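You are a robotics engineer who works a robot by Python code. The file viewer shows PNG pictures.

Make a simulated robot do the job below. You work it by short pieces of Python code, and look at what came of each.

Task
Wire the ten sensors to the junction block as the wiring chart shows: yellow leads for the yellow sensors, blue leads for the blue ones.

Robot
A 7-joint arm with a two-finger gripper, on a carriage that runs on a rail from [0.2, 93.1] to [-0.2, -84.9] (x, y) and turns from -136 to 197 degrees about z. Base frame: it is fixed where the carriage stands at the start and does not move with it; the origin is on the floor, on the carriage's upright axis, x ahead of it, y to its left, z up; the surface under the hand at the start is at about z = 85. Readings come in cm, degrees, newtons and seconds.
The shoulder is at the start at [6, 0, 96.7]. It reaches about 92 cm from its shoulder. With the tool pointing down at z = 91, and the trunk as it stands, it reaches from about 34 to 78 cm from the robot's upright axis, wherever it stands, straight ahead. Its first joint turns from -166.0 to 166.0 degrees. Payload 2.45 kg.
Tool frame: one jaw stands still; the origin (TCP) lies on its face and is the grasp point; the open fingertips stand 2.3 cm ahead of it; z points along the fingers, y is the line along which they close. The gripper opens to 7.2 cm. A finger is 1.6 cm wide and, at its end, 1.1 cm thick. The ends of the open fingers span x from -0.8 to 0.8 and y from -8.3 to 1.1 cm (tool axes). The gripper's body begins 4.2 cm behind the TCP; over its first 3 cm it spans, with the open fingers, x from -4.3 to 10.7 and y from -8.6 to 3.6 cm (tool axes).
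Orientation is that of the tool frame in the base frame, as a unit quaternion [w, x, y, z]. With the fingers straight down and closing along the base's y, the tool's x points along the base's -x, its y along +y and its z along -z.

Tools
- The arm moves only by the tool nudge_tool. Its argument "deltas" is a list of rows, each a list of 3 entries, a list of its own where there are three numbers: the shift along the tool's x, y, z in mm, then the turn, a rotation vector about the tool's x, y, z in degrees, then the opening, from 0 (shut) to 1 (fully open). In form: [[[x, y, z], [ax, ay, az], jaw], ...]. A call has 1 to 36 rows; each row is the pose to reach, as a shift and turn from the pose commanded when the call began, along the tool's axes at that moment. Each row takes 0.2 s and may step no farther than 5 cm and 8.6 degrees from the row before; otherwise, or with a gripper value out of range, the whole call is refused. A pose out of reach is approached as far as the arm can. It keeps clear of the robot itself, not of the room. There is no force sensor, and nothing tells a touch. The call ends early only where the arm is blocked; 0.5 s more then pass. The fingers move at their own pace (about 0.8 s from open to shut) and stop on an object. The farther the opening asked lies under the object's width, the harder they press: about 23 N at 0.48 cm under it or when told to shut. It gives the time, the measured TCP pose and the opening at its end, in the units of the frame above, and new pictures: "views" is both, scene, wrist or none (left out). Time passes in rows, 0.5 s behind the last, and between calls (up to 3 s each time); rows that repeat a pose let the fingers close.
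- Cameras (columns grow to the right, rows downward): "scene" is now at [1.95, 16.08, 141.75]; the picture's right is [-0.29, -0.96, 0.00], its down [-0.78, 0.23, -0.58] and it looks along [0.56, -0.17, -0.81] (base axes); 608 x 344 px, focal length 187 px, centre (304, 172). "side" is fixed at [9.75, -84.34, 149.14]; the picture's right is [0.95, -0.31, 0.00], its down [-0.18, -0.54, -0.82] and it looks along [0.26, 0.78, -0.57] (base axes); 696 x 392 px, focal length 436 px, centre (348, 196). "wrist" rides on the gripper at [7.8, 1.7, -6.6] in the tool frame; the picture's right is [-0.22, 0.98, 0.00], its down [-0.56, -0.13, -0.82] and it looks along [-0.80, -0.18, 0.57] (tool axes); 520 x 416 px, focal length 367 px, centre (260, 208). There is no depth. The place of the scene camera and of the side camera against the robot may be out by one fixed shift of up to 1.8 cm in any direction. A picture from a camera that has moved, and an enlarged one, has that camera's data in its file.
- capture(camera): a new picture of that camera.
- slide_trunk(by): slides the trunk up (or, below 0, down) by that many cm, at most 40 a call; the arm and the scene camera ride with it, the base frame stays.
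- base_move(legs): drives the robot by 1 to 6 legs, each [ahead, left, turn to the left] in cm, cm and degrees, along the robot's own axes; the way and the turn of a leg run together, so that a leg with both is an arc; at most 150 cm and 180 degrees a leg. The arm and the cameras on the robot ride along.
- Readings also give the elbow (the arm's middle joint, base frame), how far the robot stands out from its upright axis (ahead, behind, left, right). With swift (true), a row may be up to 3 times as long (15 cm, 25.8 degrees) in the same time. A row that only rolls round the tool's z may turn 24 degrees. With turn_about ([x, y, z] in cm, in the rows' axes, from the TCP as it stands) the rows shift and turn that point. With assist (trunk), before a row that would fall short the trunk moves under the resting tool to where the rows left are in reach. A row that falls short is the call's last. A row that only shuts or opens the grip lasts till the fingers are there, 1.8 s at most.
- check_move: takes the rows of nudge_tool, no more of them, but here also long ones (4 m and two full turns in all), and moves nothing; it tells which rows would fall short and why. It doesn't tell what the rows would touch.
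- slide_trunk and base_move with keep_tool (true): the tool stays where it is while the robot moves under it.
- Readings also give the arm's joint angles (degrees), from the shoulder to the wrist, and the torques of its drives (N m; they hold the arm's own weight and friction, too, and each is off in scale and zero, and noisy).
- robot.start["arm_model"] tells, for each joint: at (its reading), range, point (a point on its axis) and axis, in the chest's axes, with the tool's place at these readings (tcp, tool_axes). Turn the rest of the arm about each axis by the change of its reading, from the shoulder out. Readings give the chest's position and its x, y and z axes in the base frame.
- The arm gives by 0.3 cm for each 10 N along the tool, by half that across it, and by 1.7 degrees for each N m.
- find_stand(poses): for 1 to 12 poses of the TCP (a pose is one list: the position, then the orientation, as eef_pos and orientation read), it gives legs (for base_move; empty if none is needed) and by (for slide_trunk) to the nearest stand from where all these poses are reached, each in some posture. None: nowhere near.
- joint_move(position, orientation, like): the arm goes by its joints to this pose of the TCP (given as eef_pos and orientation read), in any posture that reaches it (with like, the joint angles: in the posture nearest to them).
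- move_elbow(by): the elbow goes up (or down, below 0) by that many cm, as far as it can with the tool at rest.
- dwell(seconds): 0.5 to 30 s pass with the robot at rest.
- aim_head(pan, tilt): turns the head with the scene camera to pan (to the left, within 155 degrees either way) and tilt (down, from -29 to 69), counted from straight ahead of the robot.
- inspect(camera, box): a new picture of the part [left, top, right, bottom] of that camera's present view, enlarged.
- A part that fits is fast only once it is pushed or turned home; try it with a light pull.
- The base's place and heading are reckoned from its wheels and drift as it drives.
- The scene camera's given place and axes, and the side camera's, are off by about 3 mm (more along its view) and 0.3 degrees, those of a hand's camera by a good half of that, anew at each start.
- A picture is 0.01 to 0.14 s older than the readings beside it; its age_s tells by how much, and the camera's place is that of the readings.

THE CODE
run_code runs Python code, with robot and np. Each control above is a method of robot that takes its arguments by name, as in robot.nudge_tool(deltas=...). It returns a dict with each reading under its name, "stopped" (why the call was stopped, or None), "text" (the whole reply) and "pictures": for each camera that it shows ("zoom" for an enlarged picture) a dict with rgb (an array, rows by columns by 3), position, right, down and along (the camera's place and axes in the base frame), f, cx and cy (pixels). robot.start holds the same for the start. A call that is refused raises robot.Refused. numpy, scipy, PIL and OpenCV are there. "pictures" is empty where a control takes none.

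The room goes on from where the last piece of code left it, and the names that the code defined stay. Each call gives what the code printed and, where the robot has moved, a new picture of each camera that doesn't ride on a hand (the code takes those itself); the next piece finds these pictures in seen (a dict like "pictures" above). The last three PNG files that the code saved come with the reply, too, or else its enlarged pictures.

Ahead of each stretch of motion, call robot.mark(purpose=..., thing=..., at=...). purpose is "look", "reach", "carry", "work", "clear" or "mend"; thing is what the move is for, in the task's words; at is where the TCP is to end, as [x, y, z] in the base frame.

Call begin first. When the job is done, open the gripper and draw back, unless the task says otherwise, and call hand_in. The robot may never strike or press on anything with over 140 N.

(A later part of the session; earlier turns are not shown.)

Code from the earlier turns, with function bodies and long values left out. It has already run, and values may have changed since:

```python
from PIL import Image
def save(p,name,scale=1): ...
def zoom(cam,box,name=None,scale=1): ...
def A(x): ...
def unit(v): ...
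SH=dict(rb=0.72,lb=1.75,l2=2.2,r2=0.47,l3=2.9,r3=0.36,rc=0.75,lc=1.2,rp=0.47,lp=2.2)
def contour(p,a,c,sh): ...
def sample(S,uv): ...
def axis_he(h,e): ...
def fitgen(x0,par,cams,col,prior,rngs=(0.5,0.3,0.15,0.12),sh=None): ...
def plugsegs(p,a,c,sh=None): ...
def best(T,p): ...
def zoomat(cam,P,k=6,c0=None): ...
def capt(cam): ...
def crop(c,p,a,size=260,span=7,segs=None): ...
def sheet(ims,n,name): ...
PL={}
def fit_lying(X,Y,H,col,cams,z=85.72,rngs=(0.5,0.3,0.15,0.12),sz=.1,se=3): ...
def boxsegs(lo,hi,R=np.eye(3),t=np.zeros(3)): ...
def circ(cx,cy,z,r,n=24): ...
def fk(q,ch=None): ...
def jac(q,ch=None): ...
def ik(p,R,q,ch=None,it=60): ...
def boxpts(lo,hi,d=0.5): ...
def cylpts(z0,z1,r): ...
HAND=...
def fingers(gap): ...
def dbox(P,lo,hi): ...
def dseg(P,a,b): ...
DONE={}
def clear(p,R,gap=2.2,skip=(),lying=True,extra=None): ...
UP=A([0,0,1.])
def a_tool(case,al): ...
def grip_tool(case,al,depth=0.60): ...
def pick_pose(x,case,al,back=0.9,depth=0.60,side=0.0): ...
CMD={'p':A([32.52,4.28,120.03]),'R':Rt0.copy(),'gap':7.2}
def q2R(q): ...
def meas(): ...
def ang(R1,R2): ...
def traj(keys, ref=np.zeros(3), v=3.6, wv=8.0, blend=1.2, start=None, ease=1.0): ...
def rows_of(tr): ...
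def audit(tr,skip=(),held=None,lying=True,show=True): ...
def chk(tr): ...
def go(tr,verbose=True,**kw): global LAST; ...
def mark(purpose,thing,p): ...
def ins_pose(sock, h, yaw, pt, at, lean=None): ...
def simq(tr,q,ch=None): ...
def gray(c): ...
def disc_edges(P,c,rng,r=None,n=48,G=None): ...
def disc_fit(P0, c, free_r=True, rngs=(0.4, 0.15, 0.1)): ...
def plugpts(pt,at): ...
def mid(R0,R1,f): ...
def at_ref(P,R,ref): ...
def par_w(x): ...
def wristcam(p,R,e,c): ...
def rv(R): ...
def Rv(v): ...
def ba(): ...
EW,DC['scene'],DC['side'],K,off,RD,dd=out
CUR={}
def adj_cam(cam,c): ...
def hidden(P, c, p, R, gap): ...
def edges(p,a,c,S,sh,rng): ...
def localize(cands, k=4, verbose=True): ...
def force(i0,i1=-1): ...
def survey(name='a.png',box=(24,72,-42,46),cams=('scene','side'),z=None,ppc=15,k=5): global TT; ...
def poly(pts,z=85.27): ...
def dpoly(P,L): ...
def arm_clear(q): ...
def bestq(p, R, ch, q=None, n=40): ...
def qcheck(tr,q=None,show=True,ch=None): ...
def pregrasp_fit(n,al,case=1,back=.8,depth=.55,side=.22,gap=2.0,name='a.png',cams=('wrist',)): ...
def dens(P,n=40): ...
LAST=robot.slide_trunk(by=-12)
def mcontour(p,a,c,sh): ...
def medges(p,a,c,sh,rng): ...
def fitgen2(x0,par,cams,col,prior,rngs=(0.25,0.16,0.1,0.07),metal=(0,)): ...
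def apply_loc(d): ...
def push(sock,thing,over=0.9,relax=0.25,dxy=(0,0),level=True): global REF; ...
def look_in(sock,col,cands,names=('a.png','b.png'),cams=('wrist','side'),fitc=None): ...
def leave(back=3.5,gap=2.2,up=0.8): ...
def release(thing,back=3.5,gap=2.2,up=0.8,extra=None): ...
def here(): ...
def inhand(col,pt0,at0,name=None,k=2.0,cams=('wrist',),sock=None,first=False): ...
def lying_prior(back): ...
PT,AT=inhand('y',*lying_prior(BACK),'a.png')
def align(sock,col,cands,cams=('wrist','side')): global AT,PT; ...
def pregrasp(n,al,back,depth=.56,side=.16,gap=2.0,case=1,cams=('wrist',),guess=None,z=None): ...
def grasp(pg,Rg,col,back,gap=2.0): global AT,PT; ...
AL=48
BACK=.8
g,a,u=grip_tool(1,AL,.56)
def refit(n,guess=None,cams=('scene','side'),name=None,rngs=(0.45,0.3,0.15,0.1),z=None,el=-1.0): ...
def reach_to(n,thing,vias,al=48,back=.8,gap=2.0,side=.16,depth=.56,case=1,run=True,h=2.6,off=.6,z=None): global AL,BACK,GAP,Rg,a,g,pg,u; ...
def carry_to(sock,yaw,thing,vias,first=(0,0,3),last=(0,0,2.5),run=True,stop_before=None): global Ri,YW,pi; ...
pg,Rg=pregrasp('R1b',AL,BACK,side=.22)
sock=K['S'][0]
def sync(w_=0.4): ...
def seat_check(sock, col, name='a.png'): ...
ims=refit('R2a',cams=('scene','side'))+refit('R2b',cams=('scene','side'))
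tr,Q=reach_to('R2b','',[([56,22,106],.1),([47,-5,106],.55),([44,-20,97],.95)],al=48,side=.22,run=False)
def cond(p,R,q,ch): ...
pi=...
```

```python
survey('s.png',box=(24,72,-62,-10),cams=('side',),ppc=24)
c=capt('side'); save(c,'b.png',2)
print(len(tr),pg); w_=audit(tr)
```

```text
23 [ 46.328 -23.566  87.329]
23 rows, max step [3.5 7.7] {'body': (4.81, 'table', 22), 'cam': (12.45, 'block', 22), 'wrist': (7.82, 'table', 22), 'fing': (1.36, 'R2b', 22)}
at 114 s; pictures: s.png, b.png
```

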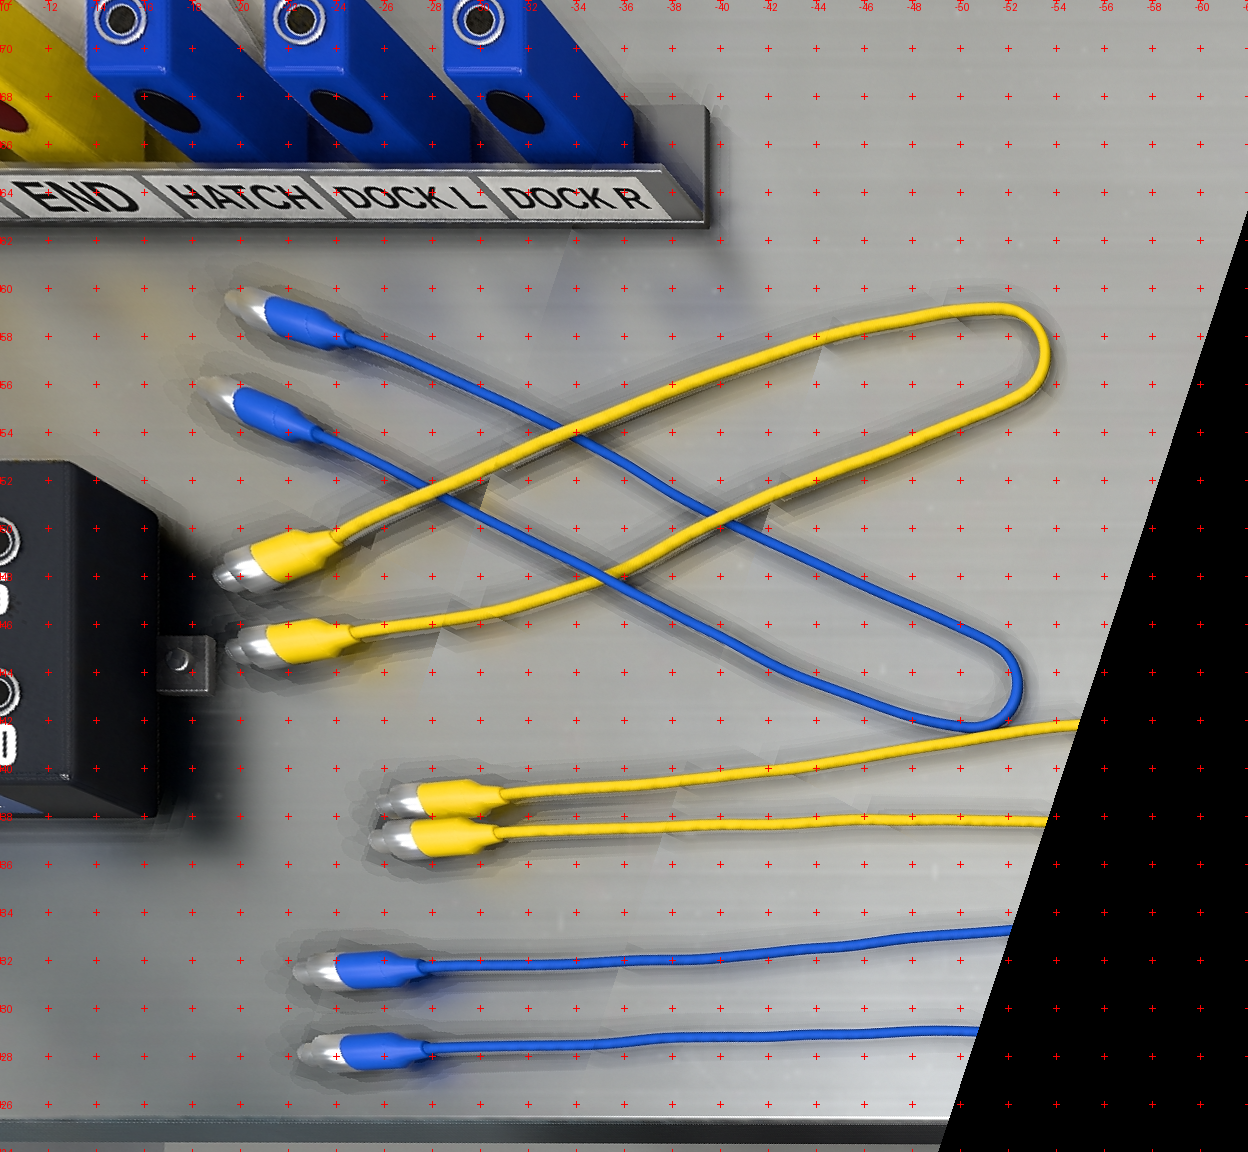

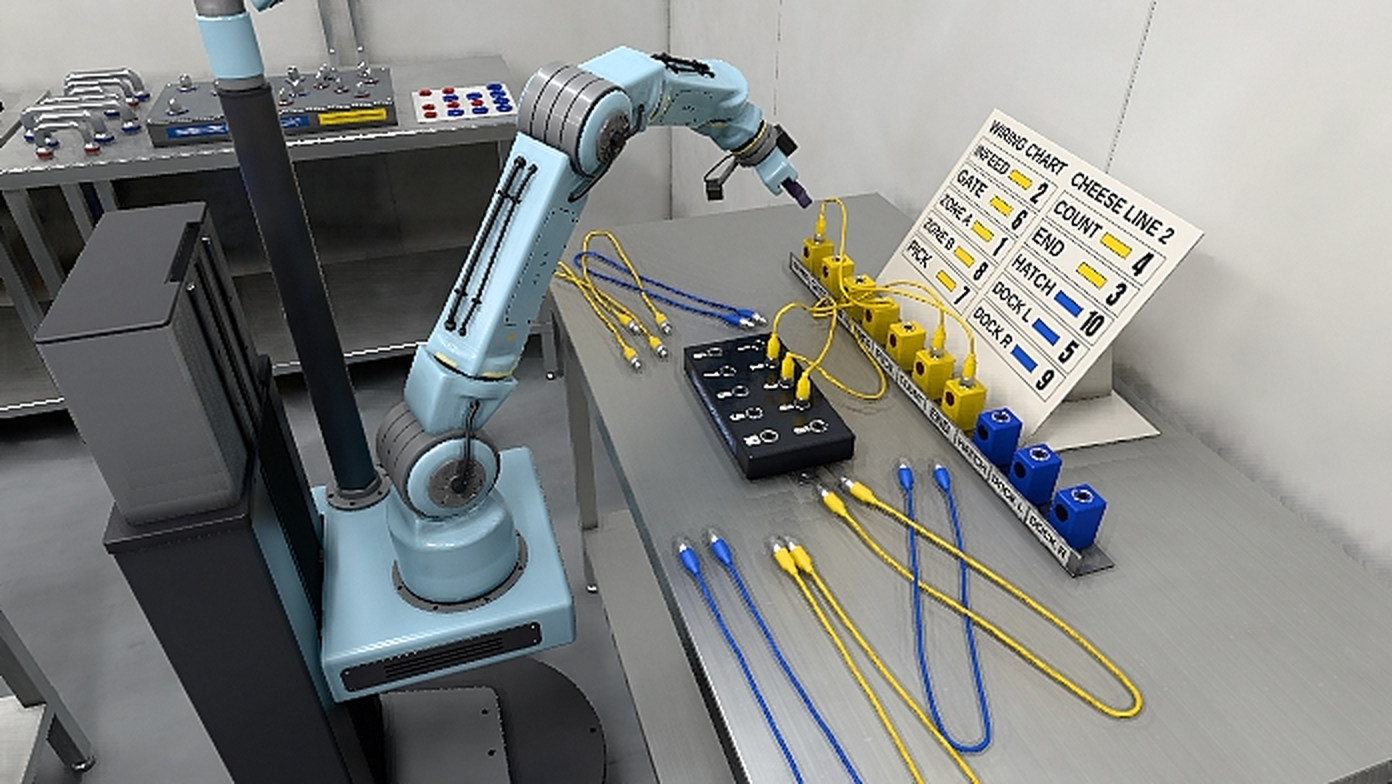

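```python
mark('reach','yellow lead for ZONE B, first plug',pg); go(tr); pg,Rg=pregrasp('R2b',AL,BACK,side=.22)
```

```text
t 118.9 err [ 0.04 -0.17 -0.13] [-0.13 -0.16  0.14] gap 1.99 q [47.7, 36.3, 11.0, 85.1, -14.3, 117.7, -1.0] tau [-0.47, -22.53, 0.73, -7.4, 0.49, 0.61, 0.14]
reading-cmd [ 0.069 -0.108 -0.132]
R2b [ 45.254 -21.836  85.77   98.708  -1.   ] [41, 44] 0.38 moved [ 0.124 -0.04   0.124]
to go [-0.535 -0.019 -2.468] turn 0.1 {'body': (2.21, 'table'), 'cam': (10.28, 'block'), 'wrist': (5.22, 'table'), 'fing': (0.58, 'R2a')}
at 119 s; pictures: scene, side, a.png
```

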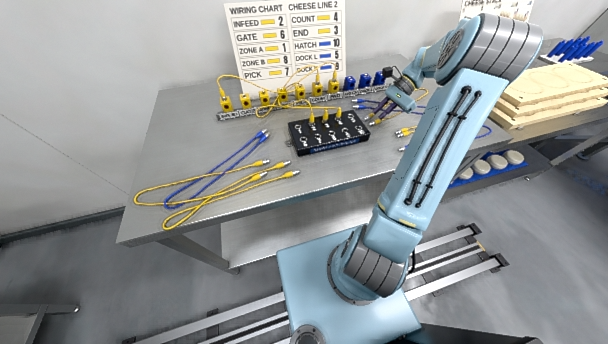

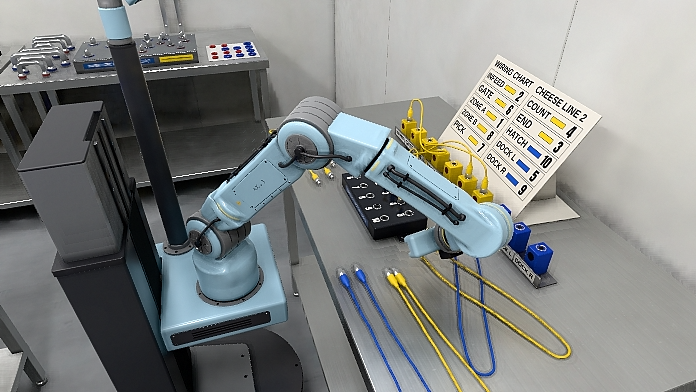

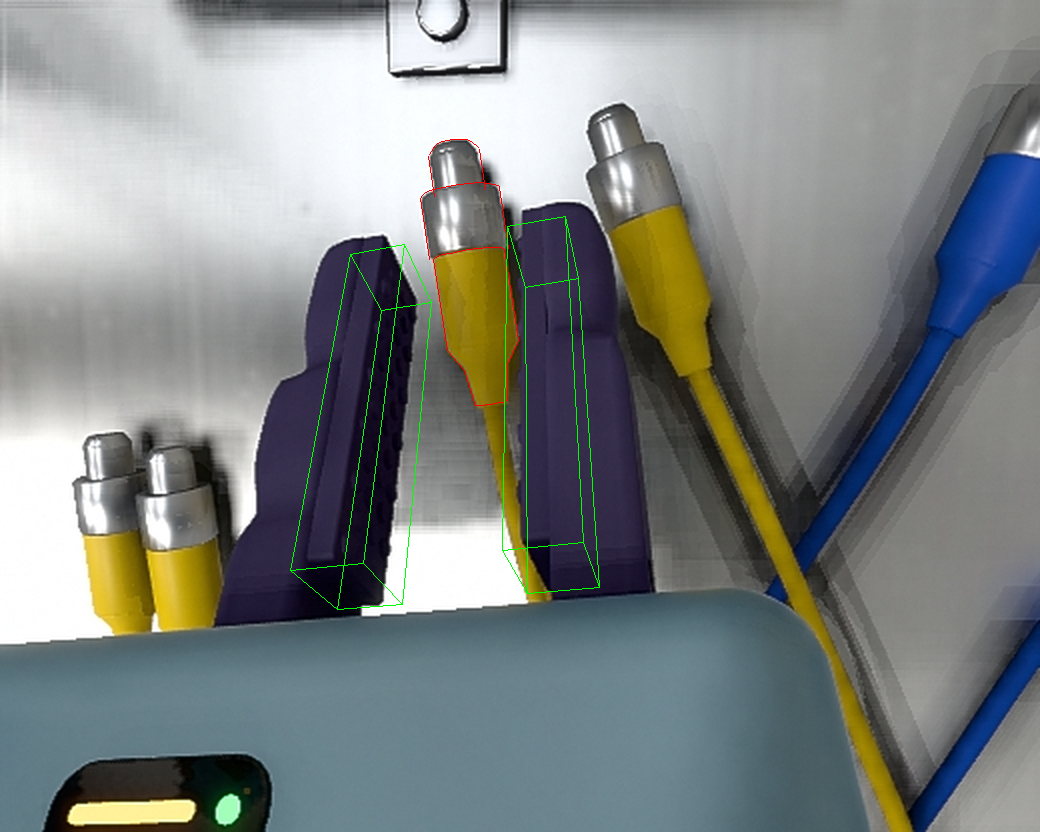

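```python
grasp(pg,Rg,'y',BACK); PL.pop('R2b')
tr,Q=carry_to(K['B'][7],45,'yellow lead for ZONE B into socket 8',[([43,-17,95],.2),([41,-7,97],.85)],run=False)
```

```text
t 120.4 err [-0.18  0.09  0.06] [-0.01 -0.26  0.06] gap 1.37 q [47.4, 37.2, 10.0, 88.1, -11.8, 112.9, -0.9] tau [-0.32, -21.48, 0.9, -7.06, 0.39, 0.7, 0.07]
reading-cmd [-0.142  0.126 -0.009]
in hand [-0.003 -0.677  2.394] axial,depth,lat [-0.15   0.06  -0.062] tilt [-0.019  0.179] [21, 35] 0.56 
seated {'body': (4.71, '4'), 'cam': (4.94, 'table'), 'wrist': (7.64, 'block'), 'fing': (0.69, 'block')}
22 rows, max step [2.6 8. ] {'body': (3.97, 'R4a', 0), 'cam': (6.63, 'block', 21), 'wrist': (7.01, 'table', 0), 'fing': (1.17, 'R2a', 0), 'plug': (0.8, 'block', 21)}
end q [  51.   -3.   24.  134.   39.   60. -126.] margin [109.  78. 122.  13. 125.  47.  46.] dq [1. 4. 2. 3. 5. 4. 9.] ikerr 0.0 min|q6| 60.0 arm clear 9.9 elbow [  8.  -0. 125.]
every row is in reach
at 120 s; pictures: scene, side, a.png
```

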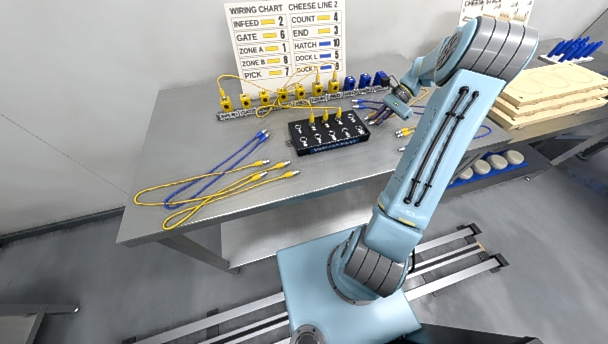

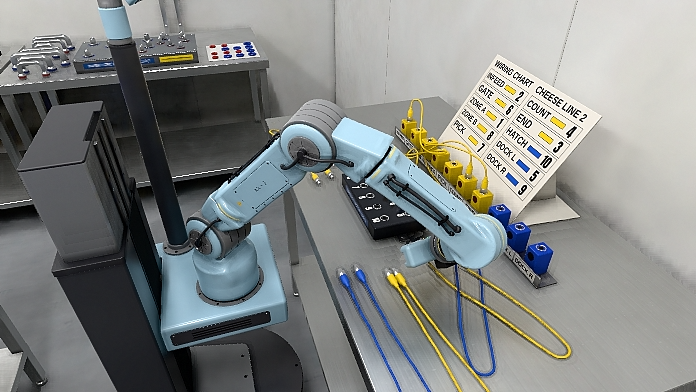

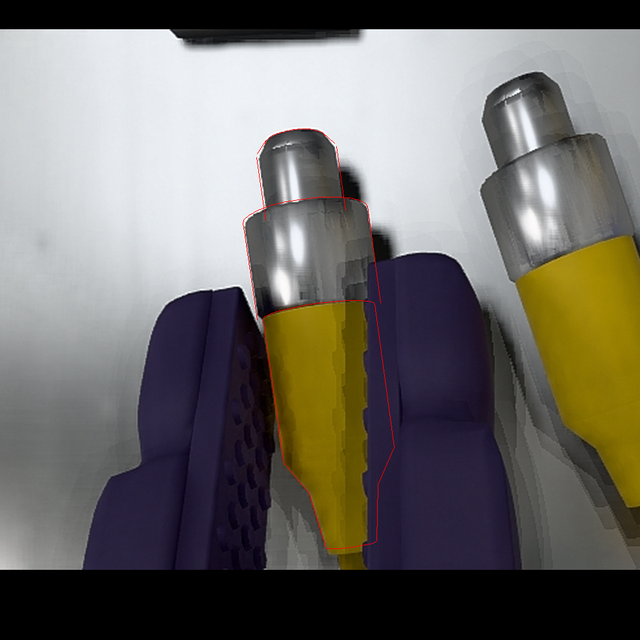

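```python
mark('carry','yellow lead for ZONE B into socket 8',pi); go(tr)
O=align(K['B'][7],'y',[('B',i) for i in (7,6,8,5,9,0,4)])
```

```text
t 125.5 err [ 0.18  0.05 -0.1 ] [ 0.17 -0.03  0.02] gap 1.37 q [48.5, -3.2, 20.7, 133.5, 39.3, 59.4, -125.8] tau [-0.74, -7.15, -0.48, -7.87, 0.44, 0.2, -0.07]
   B 7 [0.018 0.281] 0.329 20
   B 6 [0.009 0.067] 0.533 48
   B 5 [0.002 0.069] 0.532 48
   B 0 [-0.01   0.059] 0.527 41
  shift [ 0.005 -0.04  -0.014  0.01  -0.017 -0.03 ] n 3 chi2 0.7
reading-cmd [ 0.139  0.087 -0.031] true-cmd [ 0.147  0.043 -0.041]
in hand [ 0.011 -0.662  2.374] axial,depth,lat [-0.006 -0.024 -0.047] tilt [-1.281  0.333] [29, 0, 35] 0.45 ('tip-socket', array([0.082, 0.014, 0.897]), 'lean', array([-1.014, -0.694]))
at 126 s; pictures: scene, side, a.png
```

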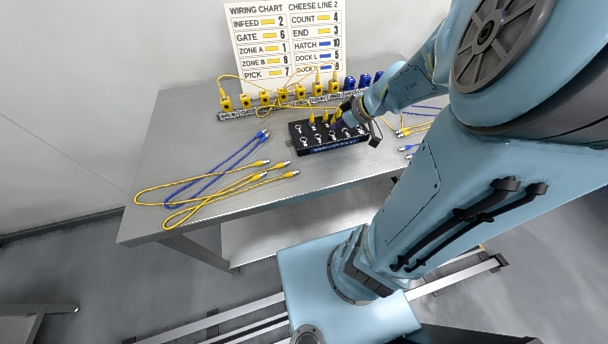

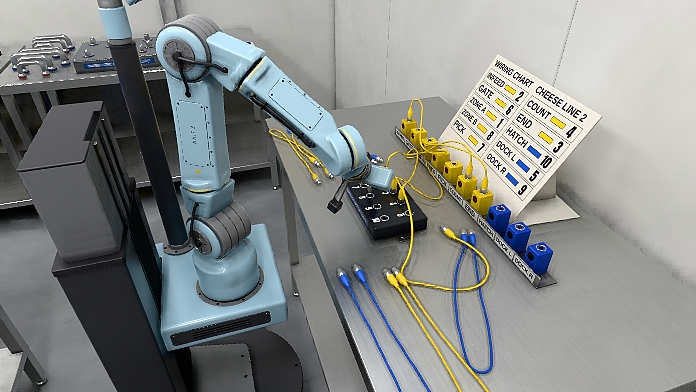

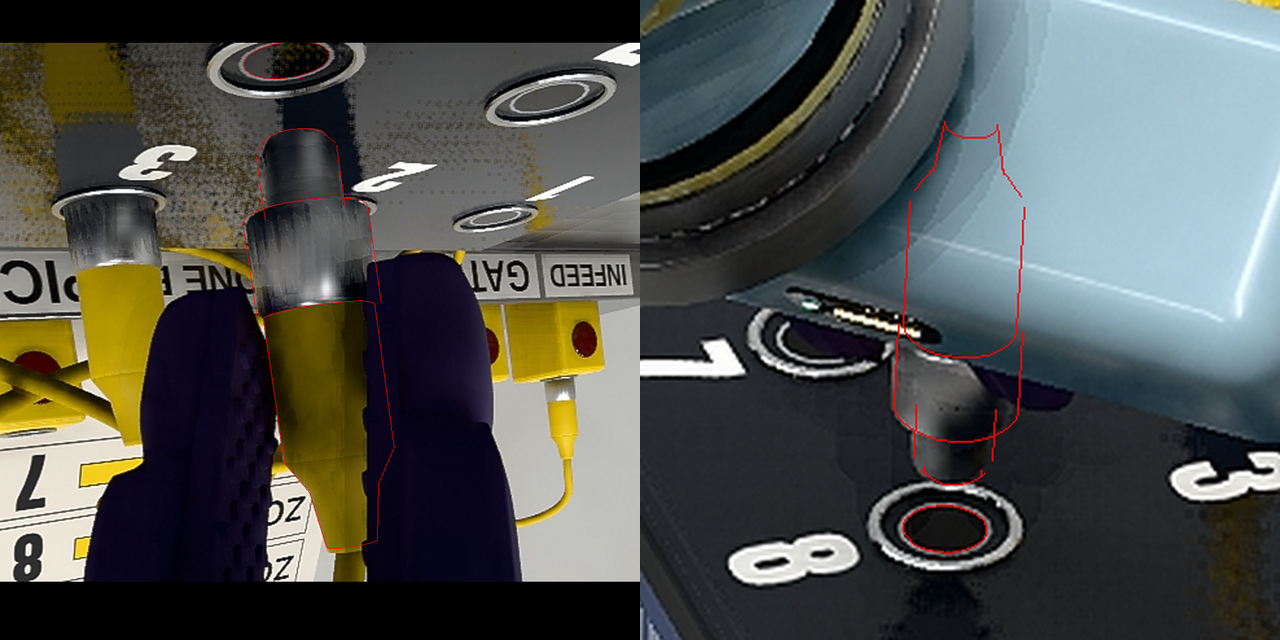

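```python
push(K['B'][7],'yellow lead for ZONE B into socket 8',level=False,dxy=(0.04,-0.04)); seat_check(K['B'][7],'y')
```

```text
seated clearance {'body': (4.76, '4'), 'cam': (4.97, 'table'), 'wrist': (7.62, 'block'), 'fing': (0.73, 'block')}
t 128.1 err [-0.03 -0.03  0.17] [ 0.46 -0.46  0.08] gap 1.37 q [48.0, -1.3, 20.4, 135.8, 43.0, 56.5, -129.6] tau [0.67, -6.63, -1.85, -5.73, -0.39, -0.62, -0.1]
force [3.196 3.437 4.316]
collar above socket (side) 0.0 [0] 0.0 | hand: 0.06
at 128 s; pictures: scene, side, a.png
```

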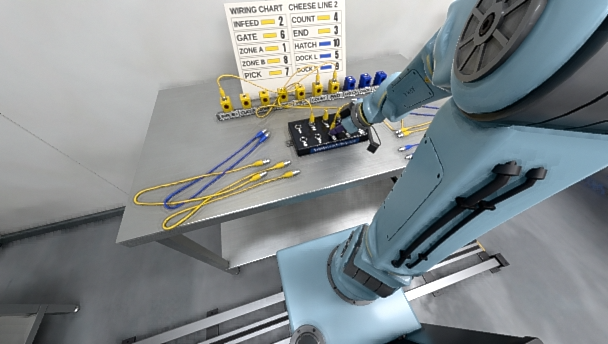

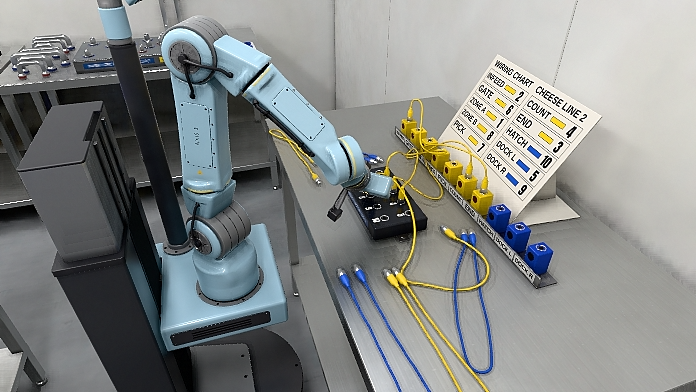

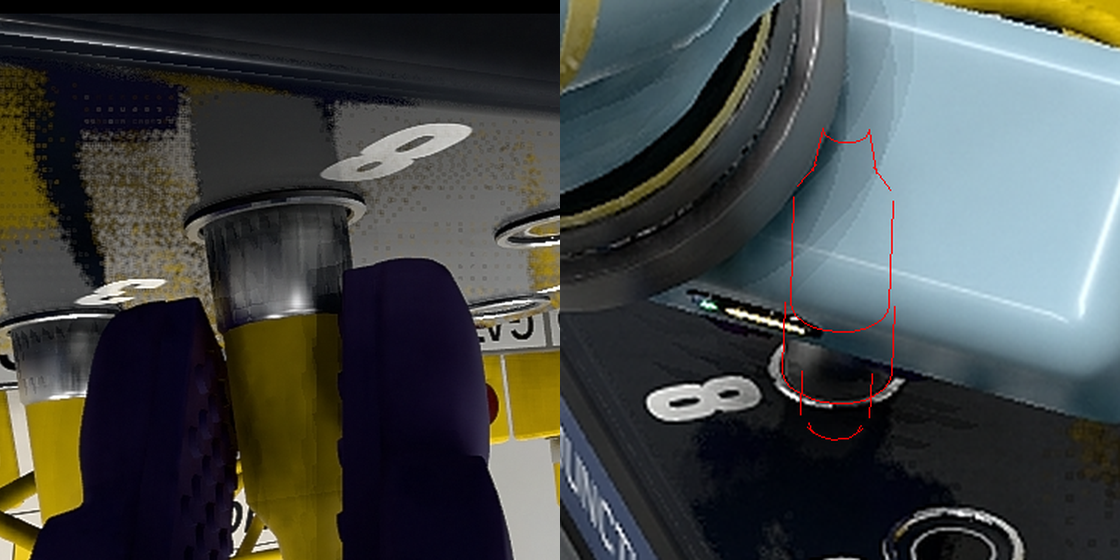

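```python
DONE['8']=K['B'][7]
survey('s.png',box=(30,72,-56,-4),cams=('side',),ppc=24)
zoom('side',[370,150,530,330],'b.png',2);
```

```text
at 128 s; pictures: s.png, b.png
```

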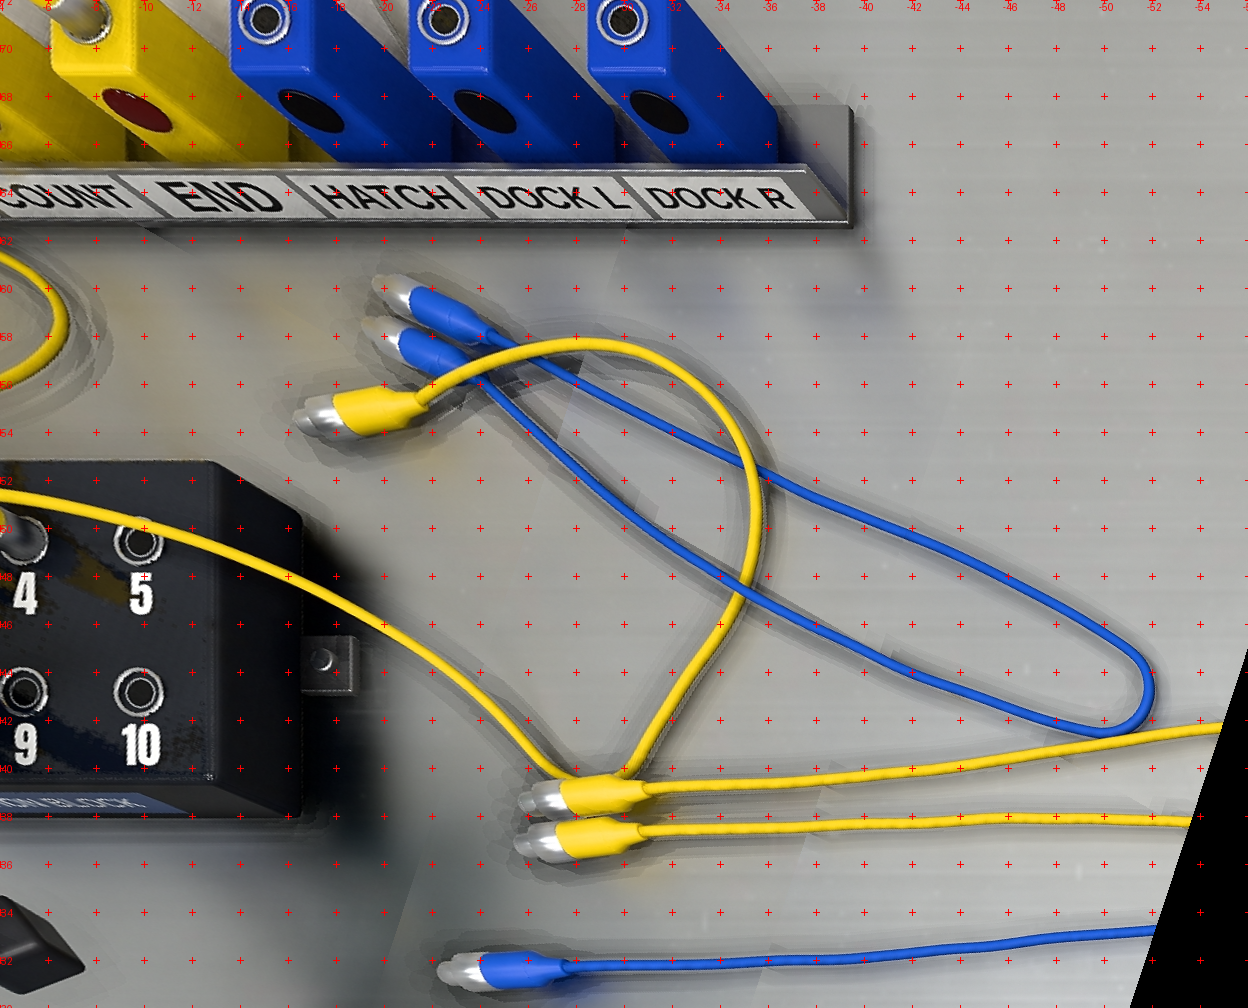

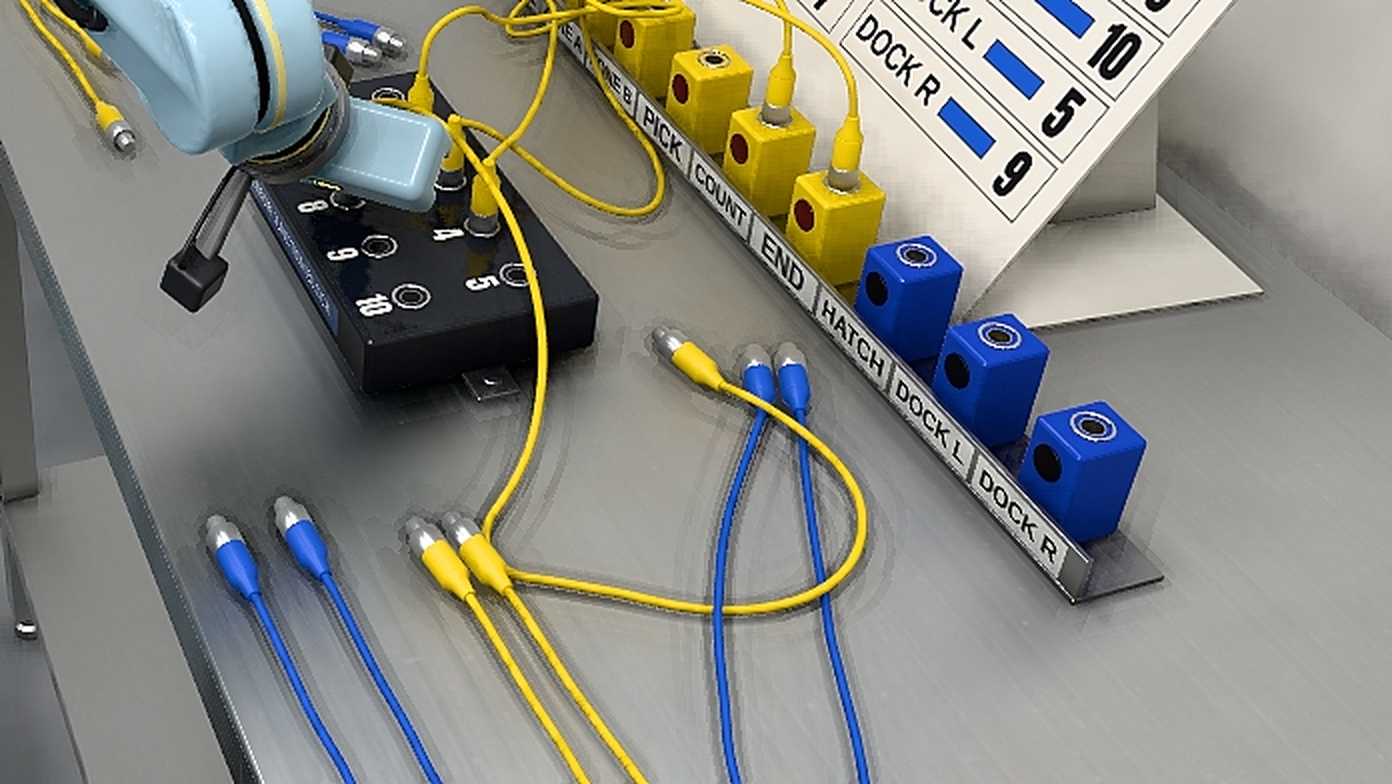

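```python
release('yellow lead for ZONE B',back=3.5,up=2.0); here(); sync()
ims=refit('R2a',(54.8,-17.9,103),cams=('side','scene'))+refit('R3a',(59.5,-21.3,66),cams=('side',))+refit('R3b',(57.8,-20.7,67),cams=('side',))
sheet(ims,4,'a.png'); zoom('side',[370,150,530,330],'b.png',2);
```

```text
t 129.8 err [-0.01 -0.13  0.  ] [-0.01 -0.26  0.07] gap 2.16 q [54.8, -7.4, 21.0, 131.7, 33.0, 68.9, -127.9] tau [-0.77, -5.4, -1.27, -7.71, 0.61, 0.13, -0.16]
R2a [ 54.694 -18.629  85.77  100.213  -1.   ] [52, 0] 0.49 moved [ 6.203  2.582 -9.653]
R3a [ 59.207 -21.796  85.77   65.31   -1.   ] [42] 0.17 moved [  0.799  -0.17  -11.752]
R3b [ 57.44  -21.348  85.77   69.379  -1.   ] [35] 0.36 moved [ 2.542 -0.924  1.553]
at 130 s; pictures: scene, side, a.png, b.png
```

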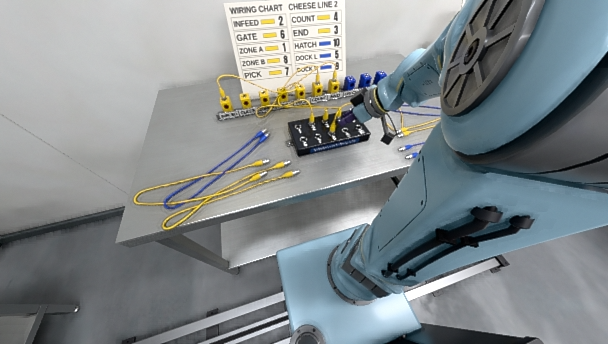

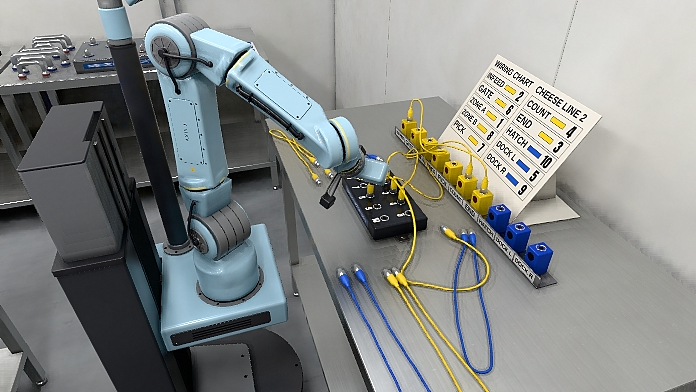

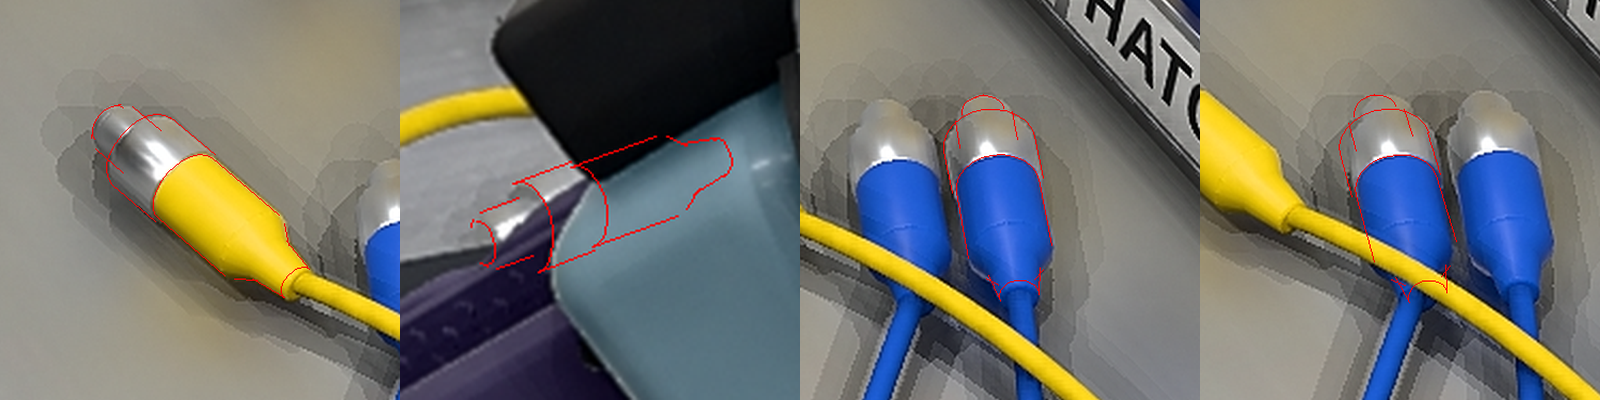

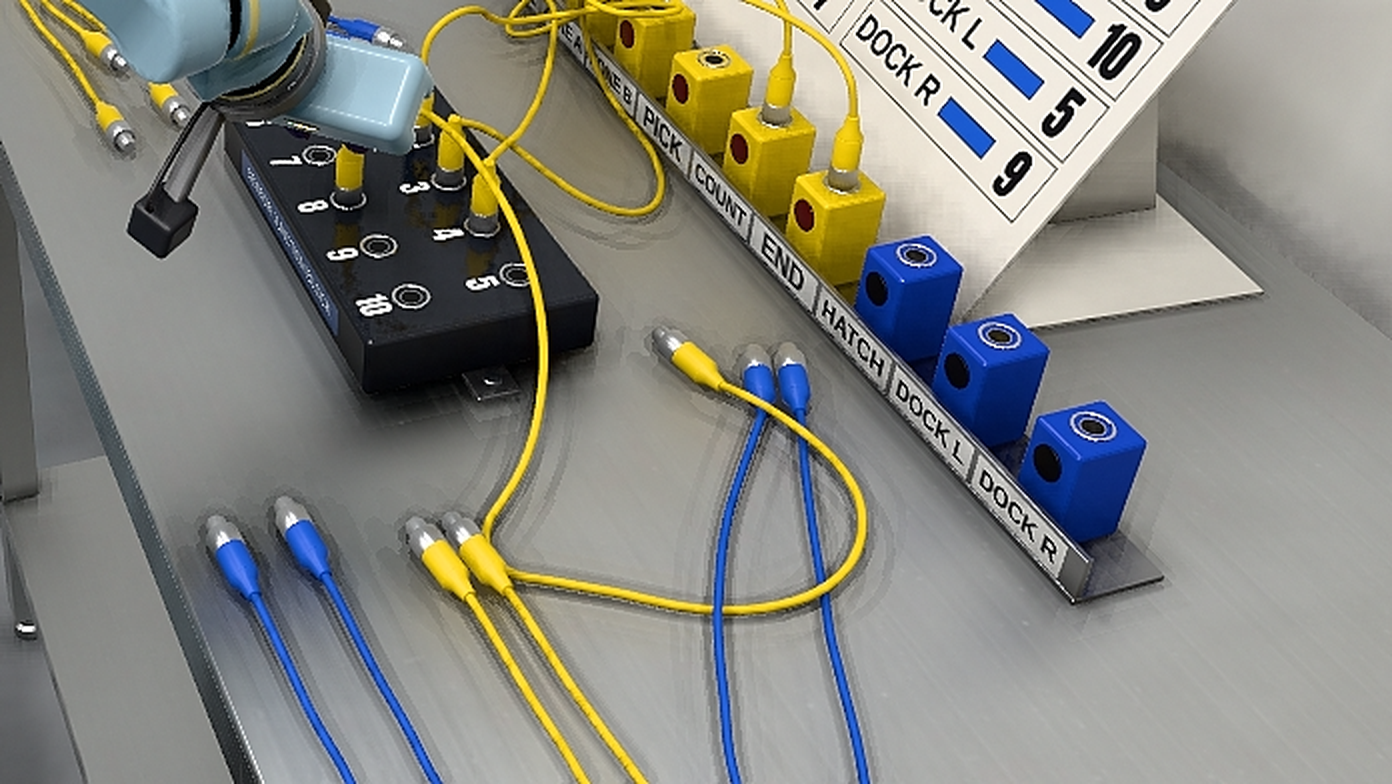

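```python
print(CMD['p'], CMD['p']+CMD['R']@g)
tr,Q=reach_to('R2a','yellow lead for ZONE B, second plug',[([41,-9,103],.15),([50,-16,101],.7)],side=.22,run=False)
def lowest(tr):
    for i,(p,R,gp) in enumerate(tr):
        s=''
        for n,P in {**HAND,'fing':fingers(max(gp,1.4))}.items():
            W_=P@R.T+p; s+=f" {n}{W_[W_[:,2].argmin()].round(0)}"
        print(i,s)
lowest(tr)
```

```text
[38.146 -6.157 96.313] [39.723 -5.568 95.147]
at grasp {'body': (2.21, 'table'), 'cam': (7.69, 'END'), 'wrist': (3.22, 'S8'), 'fing': (0.22, 'R3b')}
22 rows, max step [3.2 7.7] {'body': (3.88, 'S8', 21), 'cam': (8.25, 'END', 21), 'wrist': (4.0, 'S8', 21), 'fing': (1.36, 'R2a', 21)}
end q [ 39.  45.  13.  68. -15. 123.   7.] margin [107.  73. 119.  16. 132.  38.  47.] dq [ 2.  3.  2.  7.  7.  6. 11.] ikerr 0.01 min|q6| 70.0 arm clear 7.6 elbow [ 31. -19. 111.]
every row is in reach
0  body[ 41. -15.  99.] cam[ 28. -15.  95.] wrist[ 33. -12. 101.] fing[41. -8. 94.]
1  body[ 41. -16. 100.] cam[ 28. -15.  98.] wrist[ 33. -13. 103.] fing[41. -9. 96.]
2  body[ 41. -17. 103.] cam[ 30. -14. 101.] wrist[ 34. -14. 106.] fing[ 41. -10.  99.]
3  body[ 41. -18. 105.] cam[ 30. -14. 104.] wrist[ 35. -15. 109.] fing[ 41. -11. 101.]
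4  body[ 41. -19. 105.] cam[ 31. -14. 105.] wrist[ 36. -16. 110.] fing[ 42. -12. 101.]
5  body[ 41. -20. 105.] cam[ 32. -14. 106.] wrist[ 38. -16. 110.] fing[ 42. -13. 101.]
6  body[ 41. -20. 104.] cam[ 33. -13. 107.] wrist[ 39. -17. 110.] fing[ 43. -13. 101.]
7  body[ 41. -21. 104.] cam[ 34. -13. 108.] wrist[ 41. -18. 110.] fing[ 44. -14. 101.]
8  body[ 42. -21. 104.] cam[ 35. -13. 108.] wrist[ 43. -19. 110.] fing[ 44. -14. 100.]
9  body[ 46. -22. 104.] cam[ 37. -13. 109.] wrist[ 45. -20. 109.] fing[ 46. -15. 100.]
10  body[ 46. -23. 103.] cam[ 39. -13. 110.] wrist[ 46. -21. 109.] fing[ 47. -16. 100.]
11  body[ 46. -24. 103.] cam[ 40. -14. 110.] wrist[ 48. -22. 109.] fing[ 47. -16. 100.]
12  body[ 46. -24. 103.] cam[ 42. -14. 111.] wrist[ 49. -23. 108.] fing[ 48. -17. 100.]
13  body[ 47. -25. 102.] cam[ 44. -14. 111.] wrist[ 51. -24. 108.] fing[ 49. -17.  99.]
14  body[ 47. -25. 101.] cam[ 46. -15. 110.] wrist[ 52. -25. 106.] fing[ 49. -18.  98.]
15  body[ 48. -25.  99.] cam[ 52. -21. 109.] wrist[ 54. -25. 104.] fing[ 50. -18.  96.]
16  body[ 48. -26.  98.] cam[ 54. -22. 107.] wrist[ 55. -26. 101.] fing[ 51. -19.  95.]
17  body[ 55. -26.  96.] cam[ 55. -23. 104.] wrist[ 56. -27.  99.] fing[ 52. -19.  93.]
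18  body[ 56. -26.  94.] cam[ 57. -24. 102.] wrist[ 57. -28.  97.] fing[ 53. -19.  91.]
19  body[ 56. -27.  92.] cam[ 58. -24. 100.] wrist[ 58. -29.  95.] fing[ 53. -20.  89.]
20  body[ 56. -27.  90.] cam[ 58. -24.  99.] wrist[ 58. -28.  93.] fing[ 56. -19.  88.]
21  body[ 56. -27.  90.] cam[ 58. -24.  98.] wrist[ 58. -28.  93.] fing[ 56. -19.  88.]
at 130 s; pictures: scene, side
```

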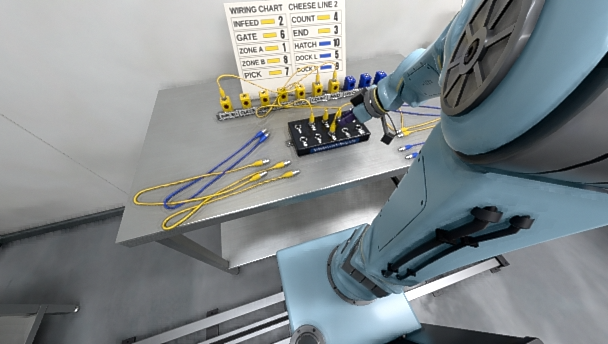

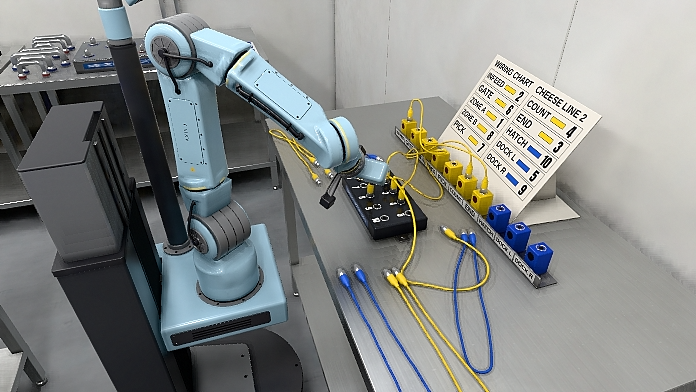

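```python
save(capt('wrist'),'a.png',2); z=zoomat('scene',[42,-8,93],5); save(z,'b.png',2)
```

```text
at 130 s; pictures: a.png, b.png
```

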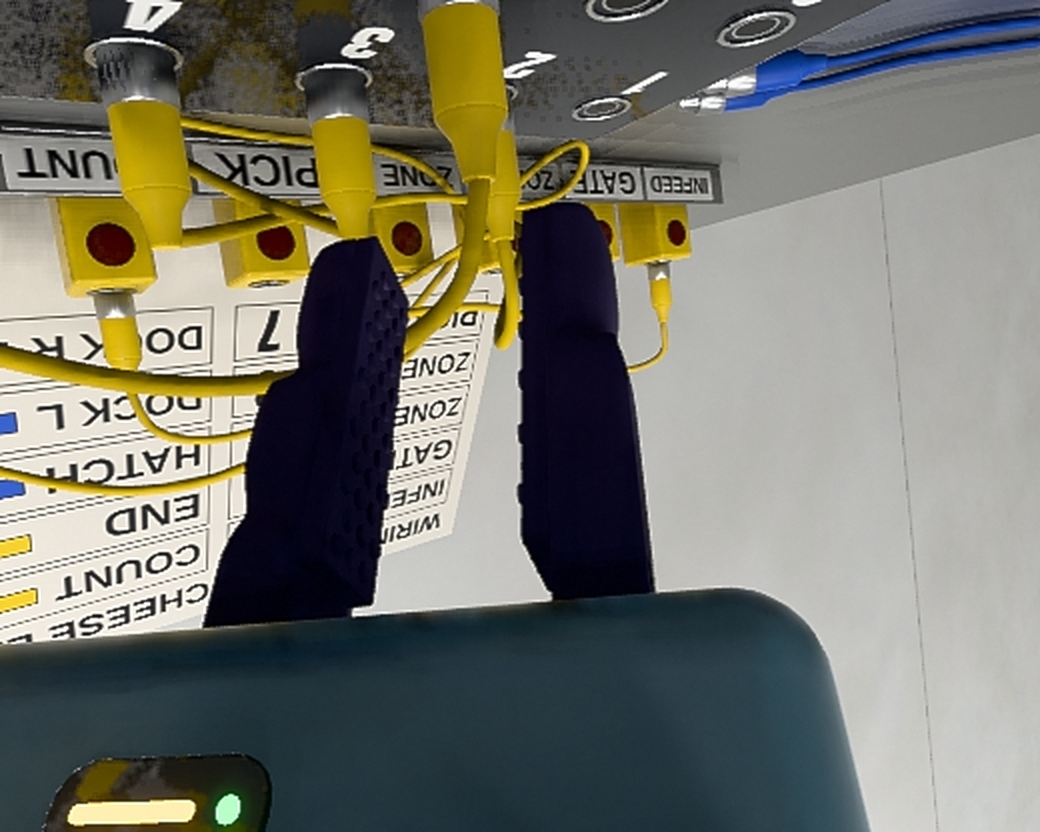

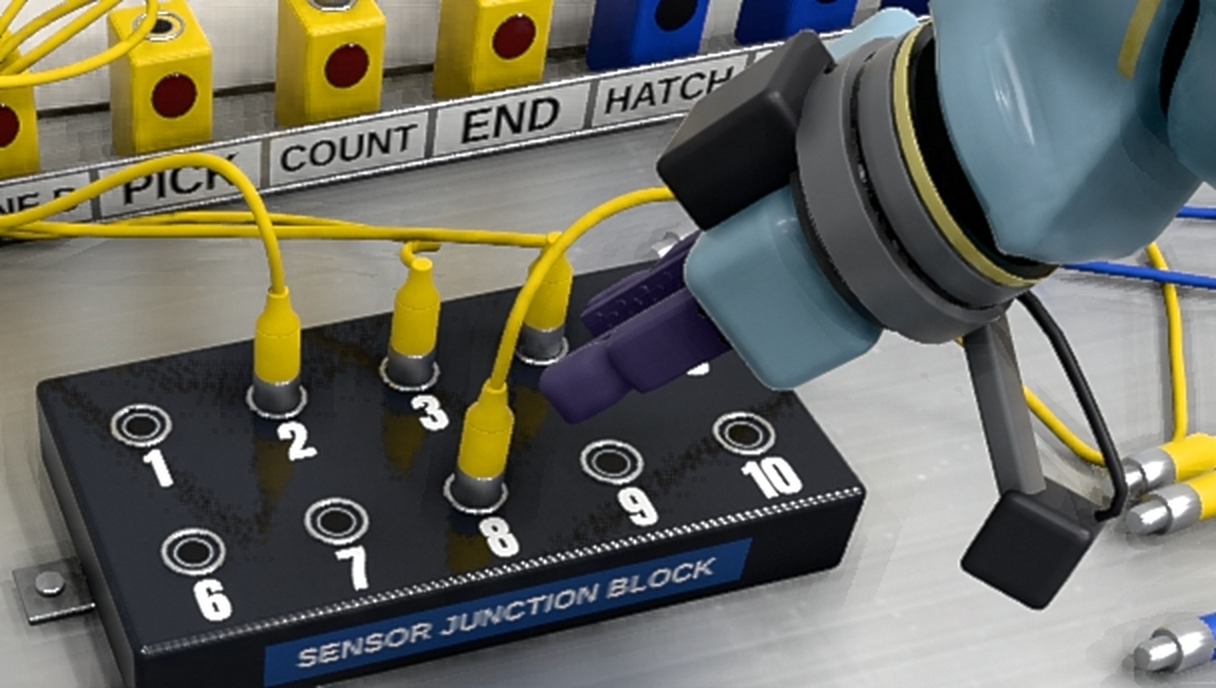

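```python
tr,Q=reach_to('R2a','yellow lead for ZONE B, second plug',[([40.3,-8.5,102],.15),([50,-16,100],.7)],side=.18,run=True)
pg,Rg=pregrasp('R2a',AL,BACK,side=.18)
```

```text
at grasp {'body': (2.21, 'table'), 'cam': (7.72, 'END'), 'wrist': (3.25, 'S8'), 'fing': (0.25, 'R3b')}
22 rows, max step [2.7 7.7] {'body': (3.92, 'S8', 21), 'cam': (8.28, 'END', 21), 'wrist': (4.03, 'S8', 21), 'fing': (1.37, 'R2a', 21)}
end q [ 39.  45.  14.  68. -15. 123.   7.] margin [106.  73. 118.  16. 132.  38.  47.] dq [ 2.  3.  2.  6.  7.  6. 10.] ikerr 0.01 min|q6| 70.0 arm clear 7.6 elbow [ 31. -19. 111.]
every row is in reach
t 134.6 err [-0.15 -0.04 -0.23] [ 0.01 -0.16 -0.07] gap 1.98 q [38.9, 44.9, 12.2, 68.6, -14.6, 122.6, 5.9] tau [-0.33, -25.01, 1.1, -7.76, 0.61, 0.65, 0.07]
reading-cmd [-0.146  0.028 -0.193]
R2a [ 54.807 -18.636  85.77  100.57   -1.   ] [33, 37] 0.33 moved [ 0.113 -0.007  0.357]
to go [-0.321 -0.133 -2.407] turn 0.4 {'body': (2.21, 'table'), 'cam': (7.62, 'END'), 'wrist': (3.11, 'S8'), 'fing': (0.15, 'R3b')}
at 135 s; pictures: scene, side, a.png
```

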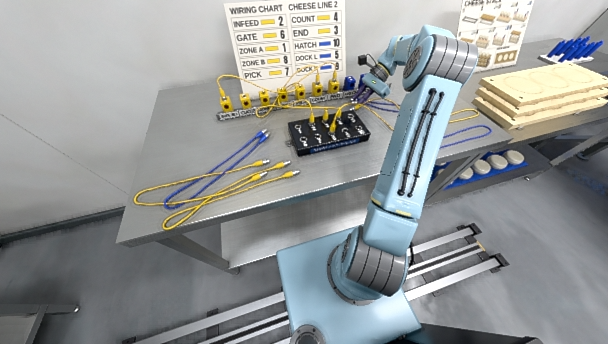

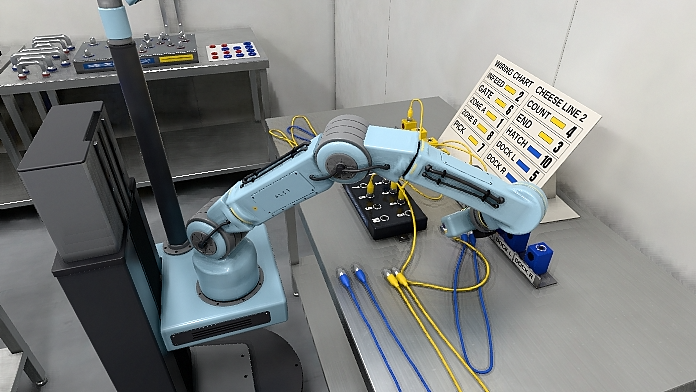

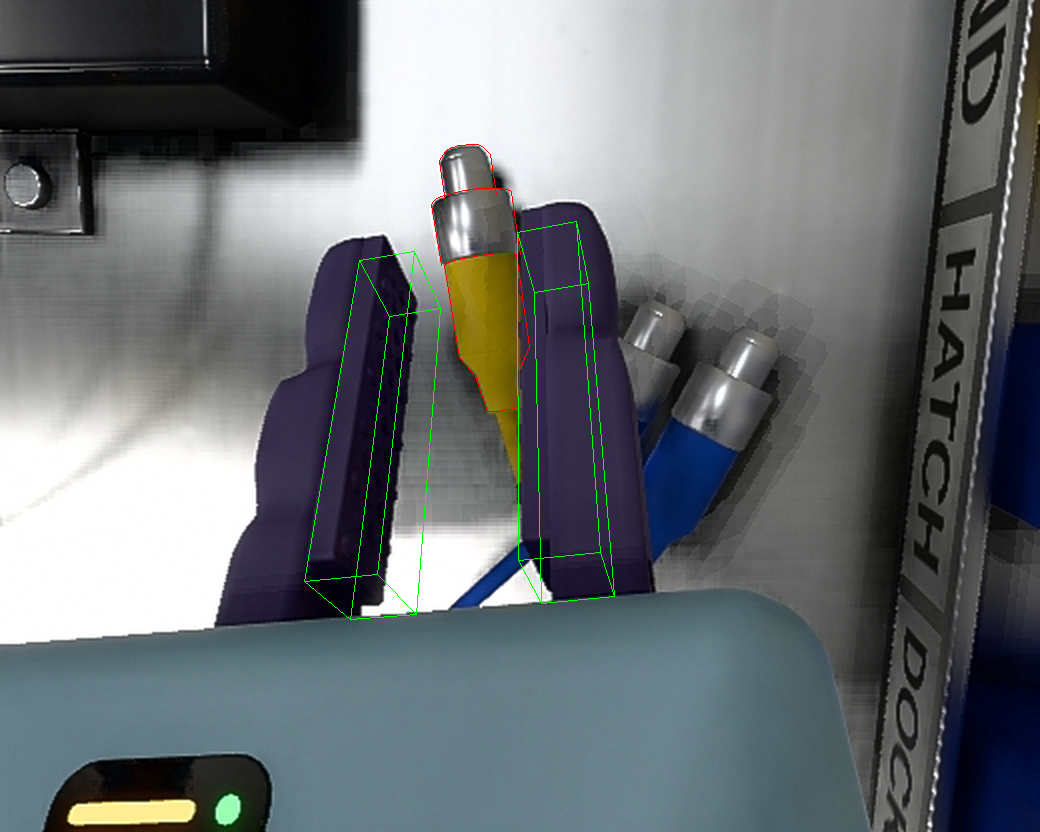

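```python
grasp(pg,Rg,'y',BACK); PL.pop('R2a')
z1=zoomat('scene',K['S'][3]+A([-2,0,0]),6); z2=zoomat('side',K['S'][3]+A([-2,0,0]),6)
sheet([Image.fromarray(z1['rgb']).resize((1216,688),Image.LANCZOS),Image.fromarray(z2['rgb']).resize((1216,688),Image.LANCZOS)],1,'b.png')
```

```text
t 136.2 err [ 0.05 -0.05 -0.08] [ 0.02 -0.21  0.08] gap 1.37 q [38.7, 46.0, 11.5, 70.8, -12.9, 118.8, 5.6] tau [-0.3, -24.78, 1.19, -7.32, 0.5, 0.74, 0.07]
reading-cmd [ 0.075 -0.039 -0.068]
in hand [ 0.089 -0.659  2.516] axial,depth,lat [ 0.005  0.127 -0.044] tilt [-0.376  0.121] [30, 39] 0.63
at 137 s; pictures: scene, side, a.png, b.png
```

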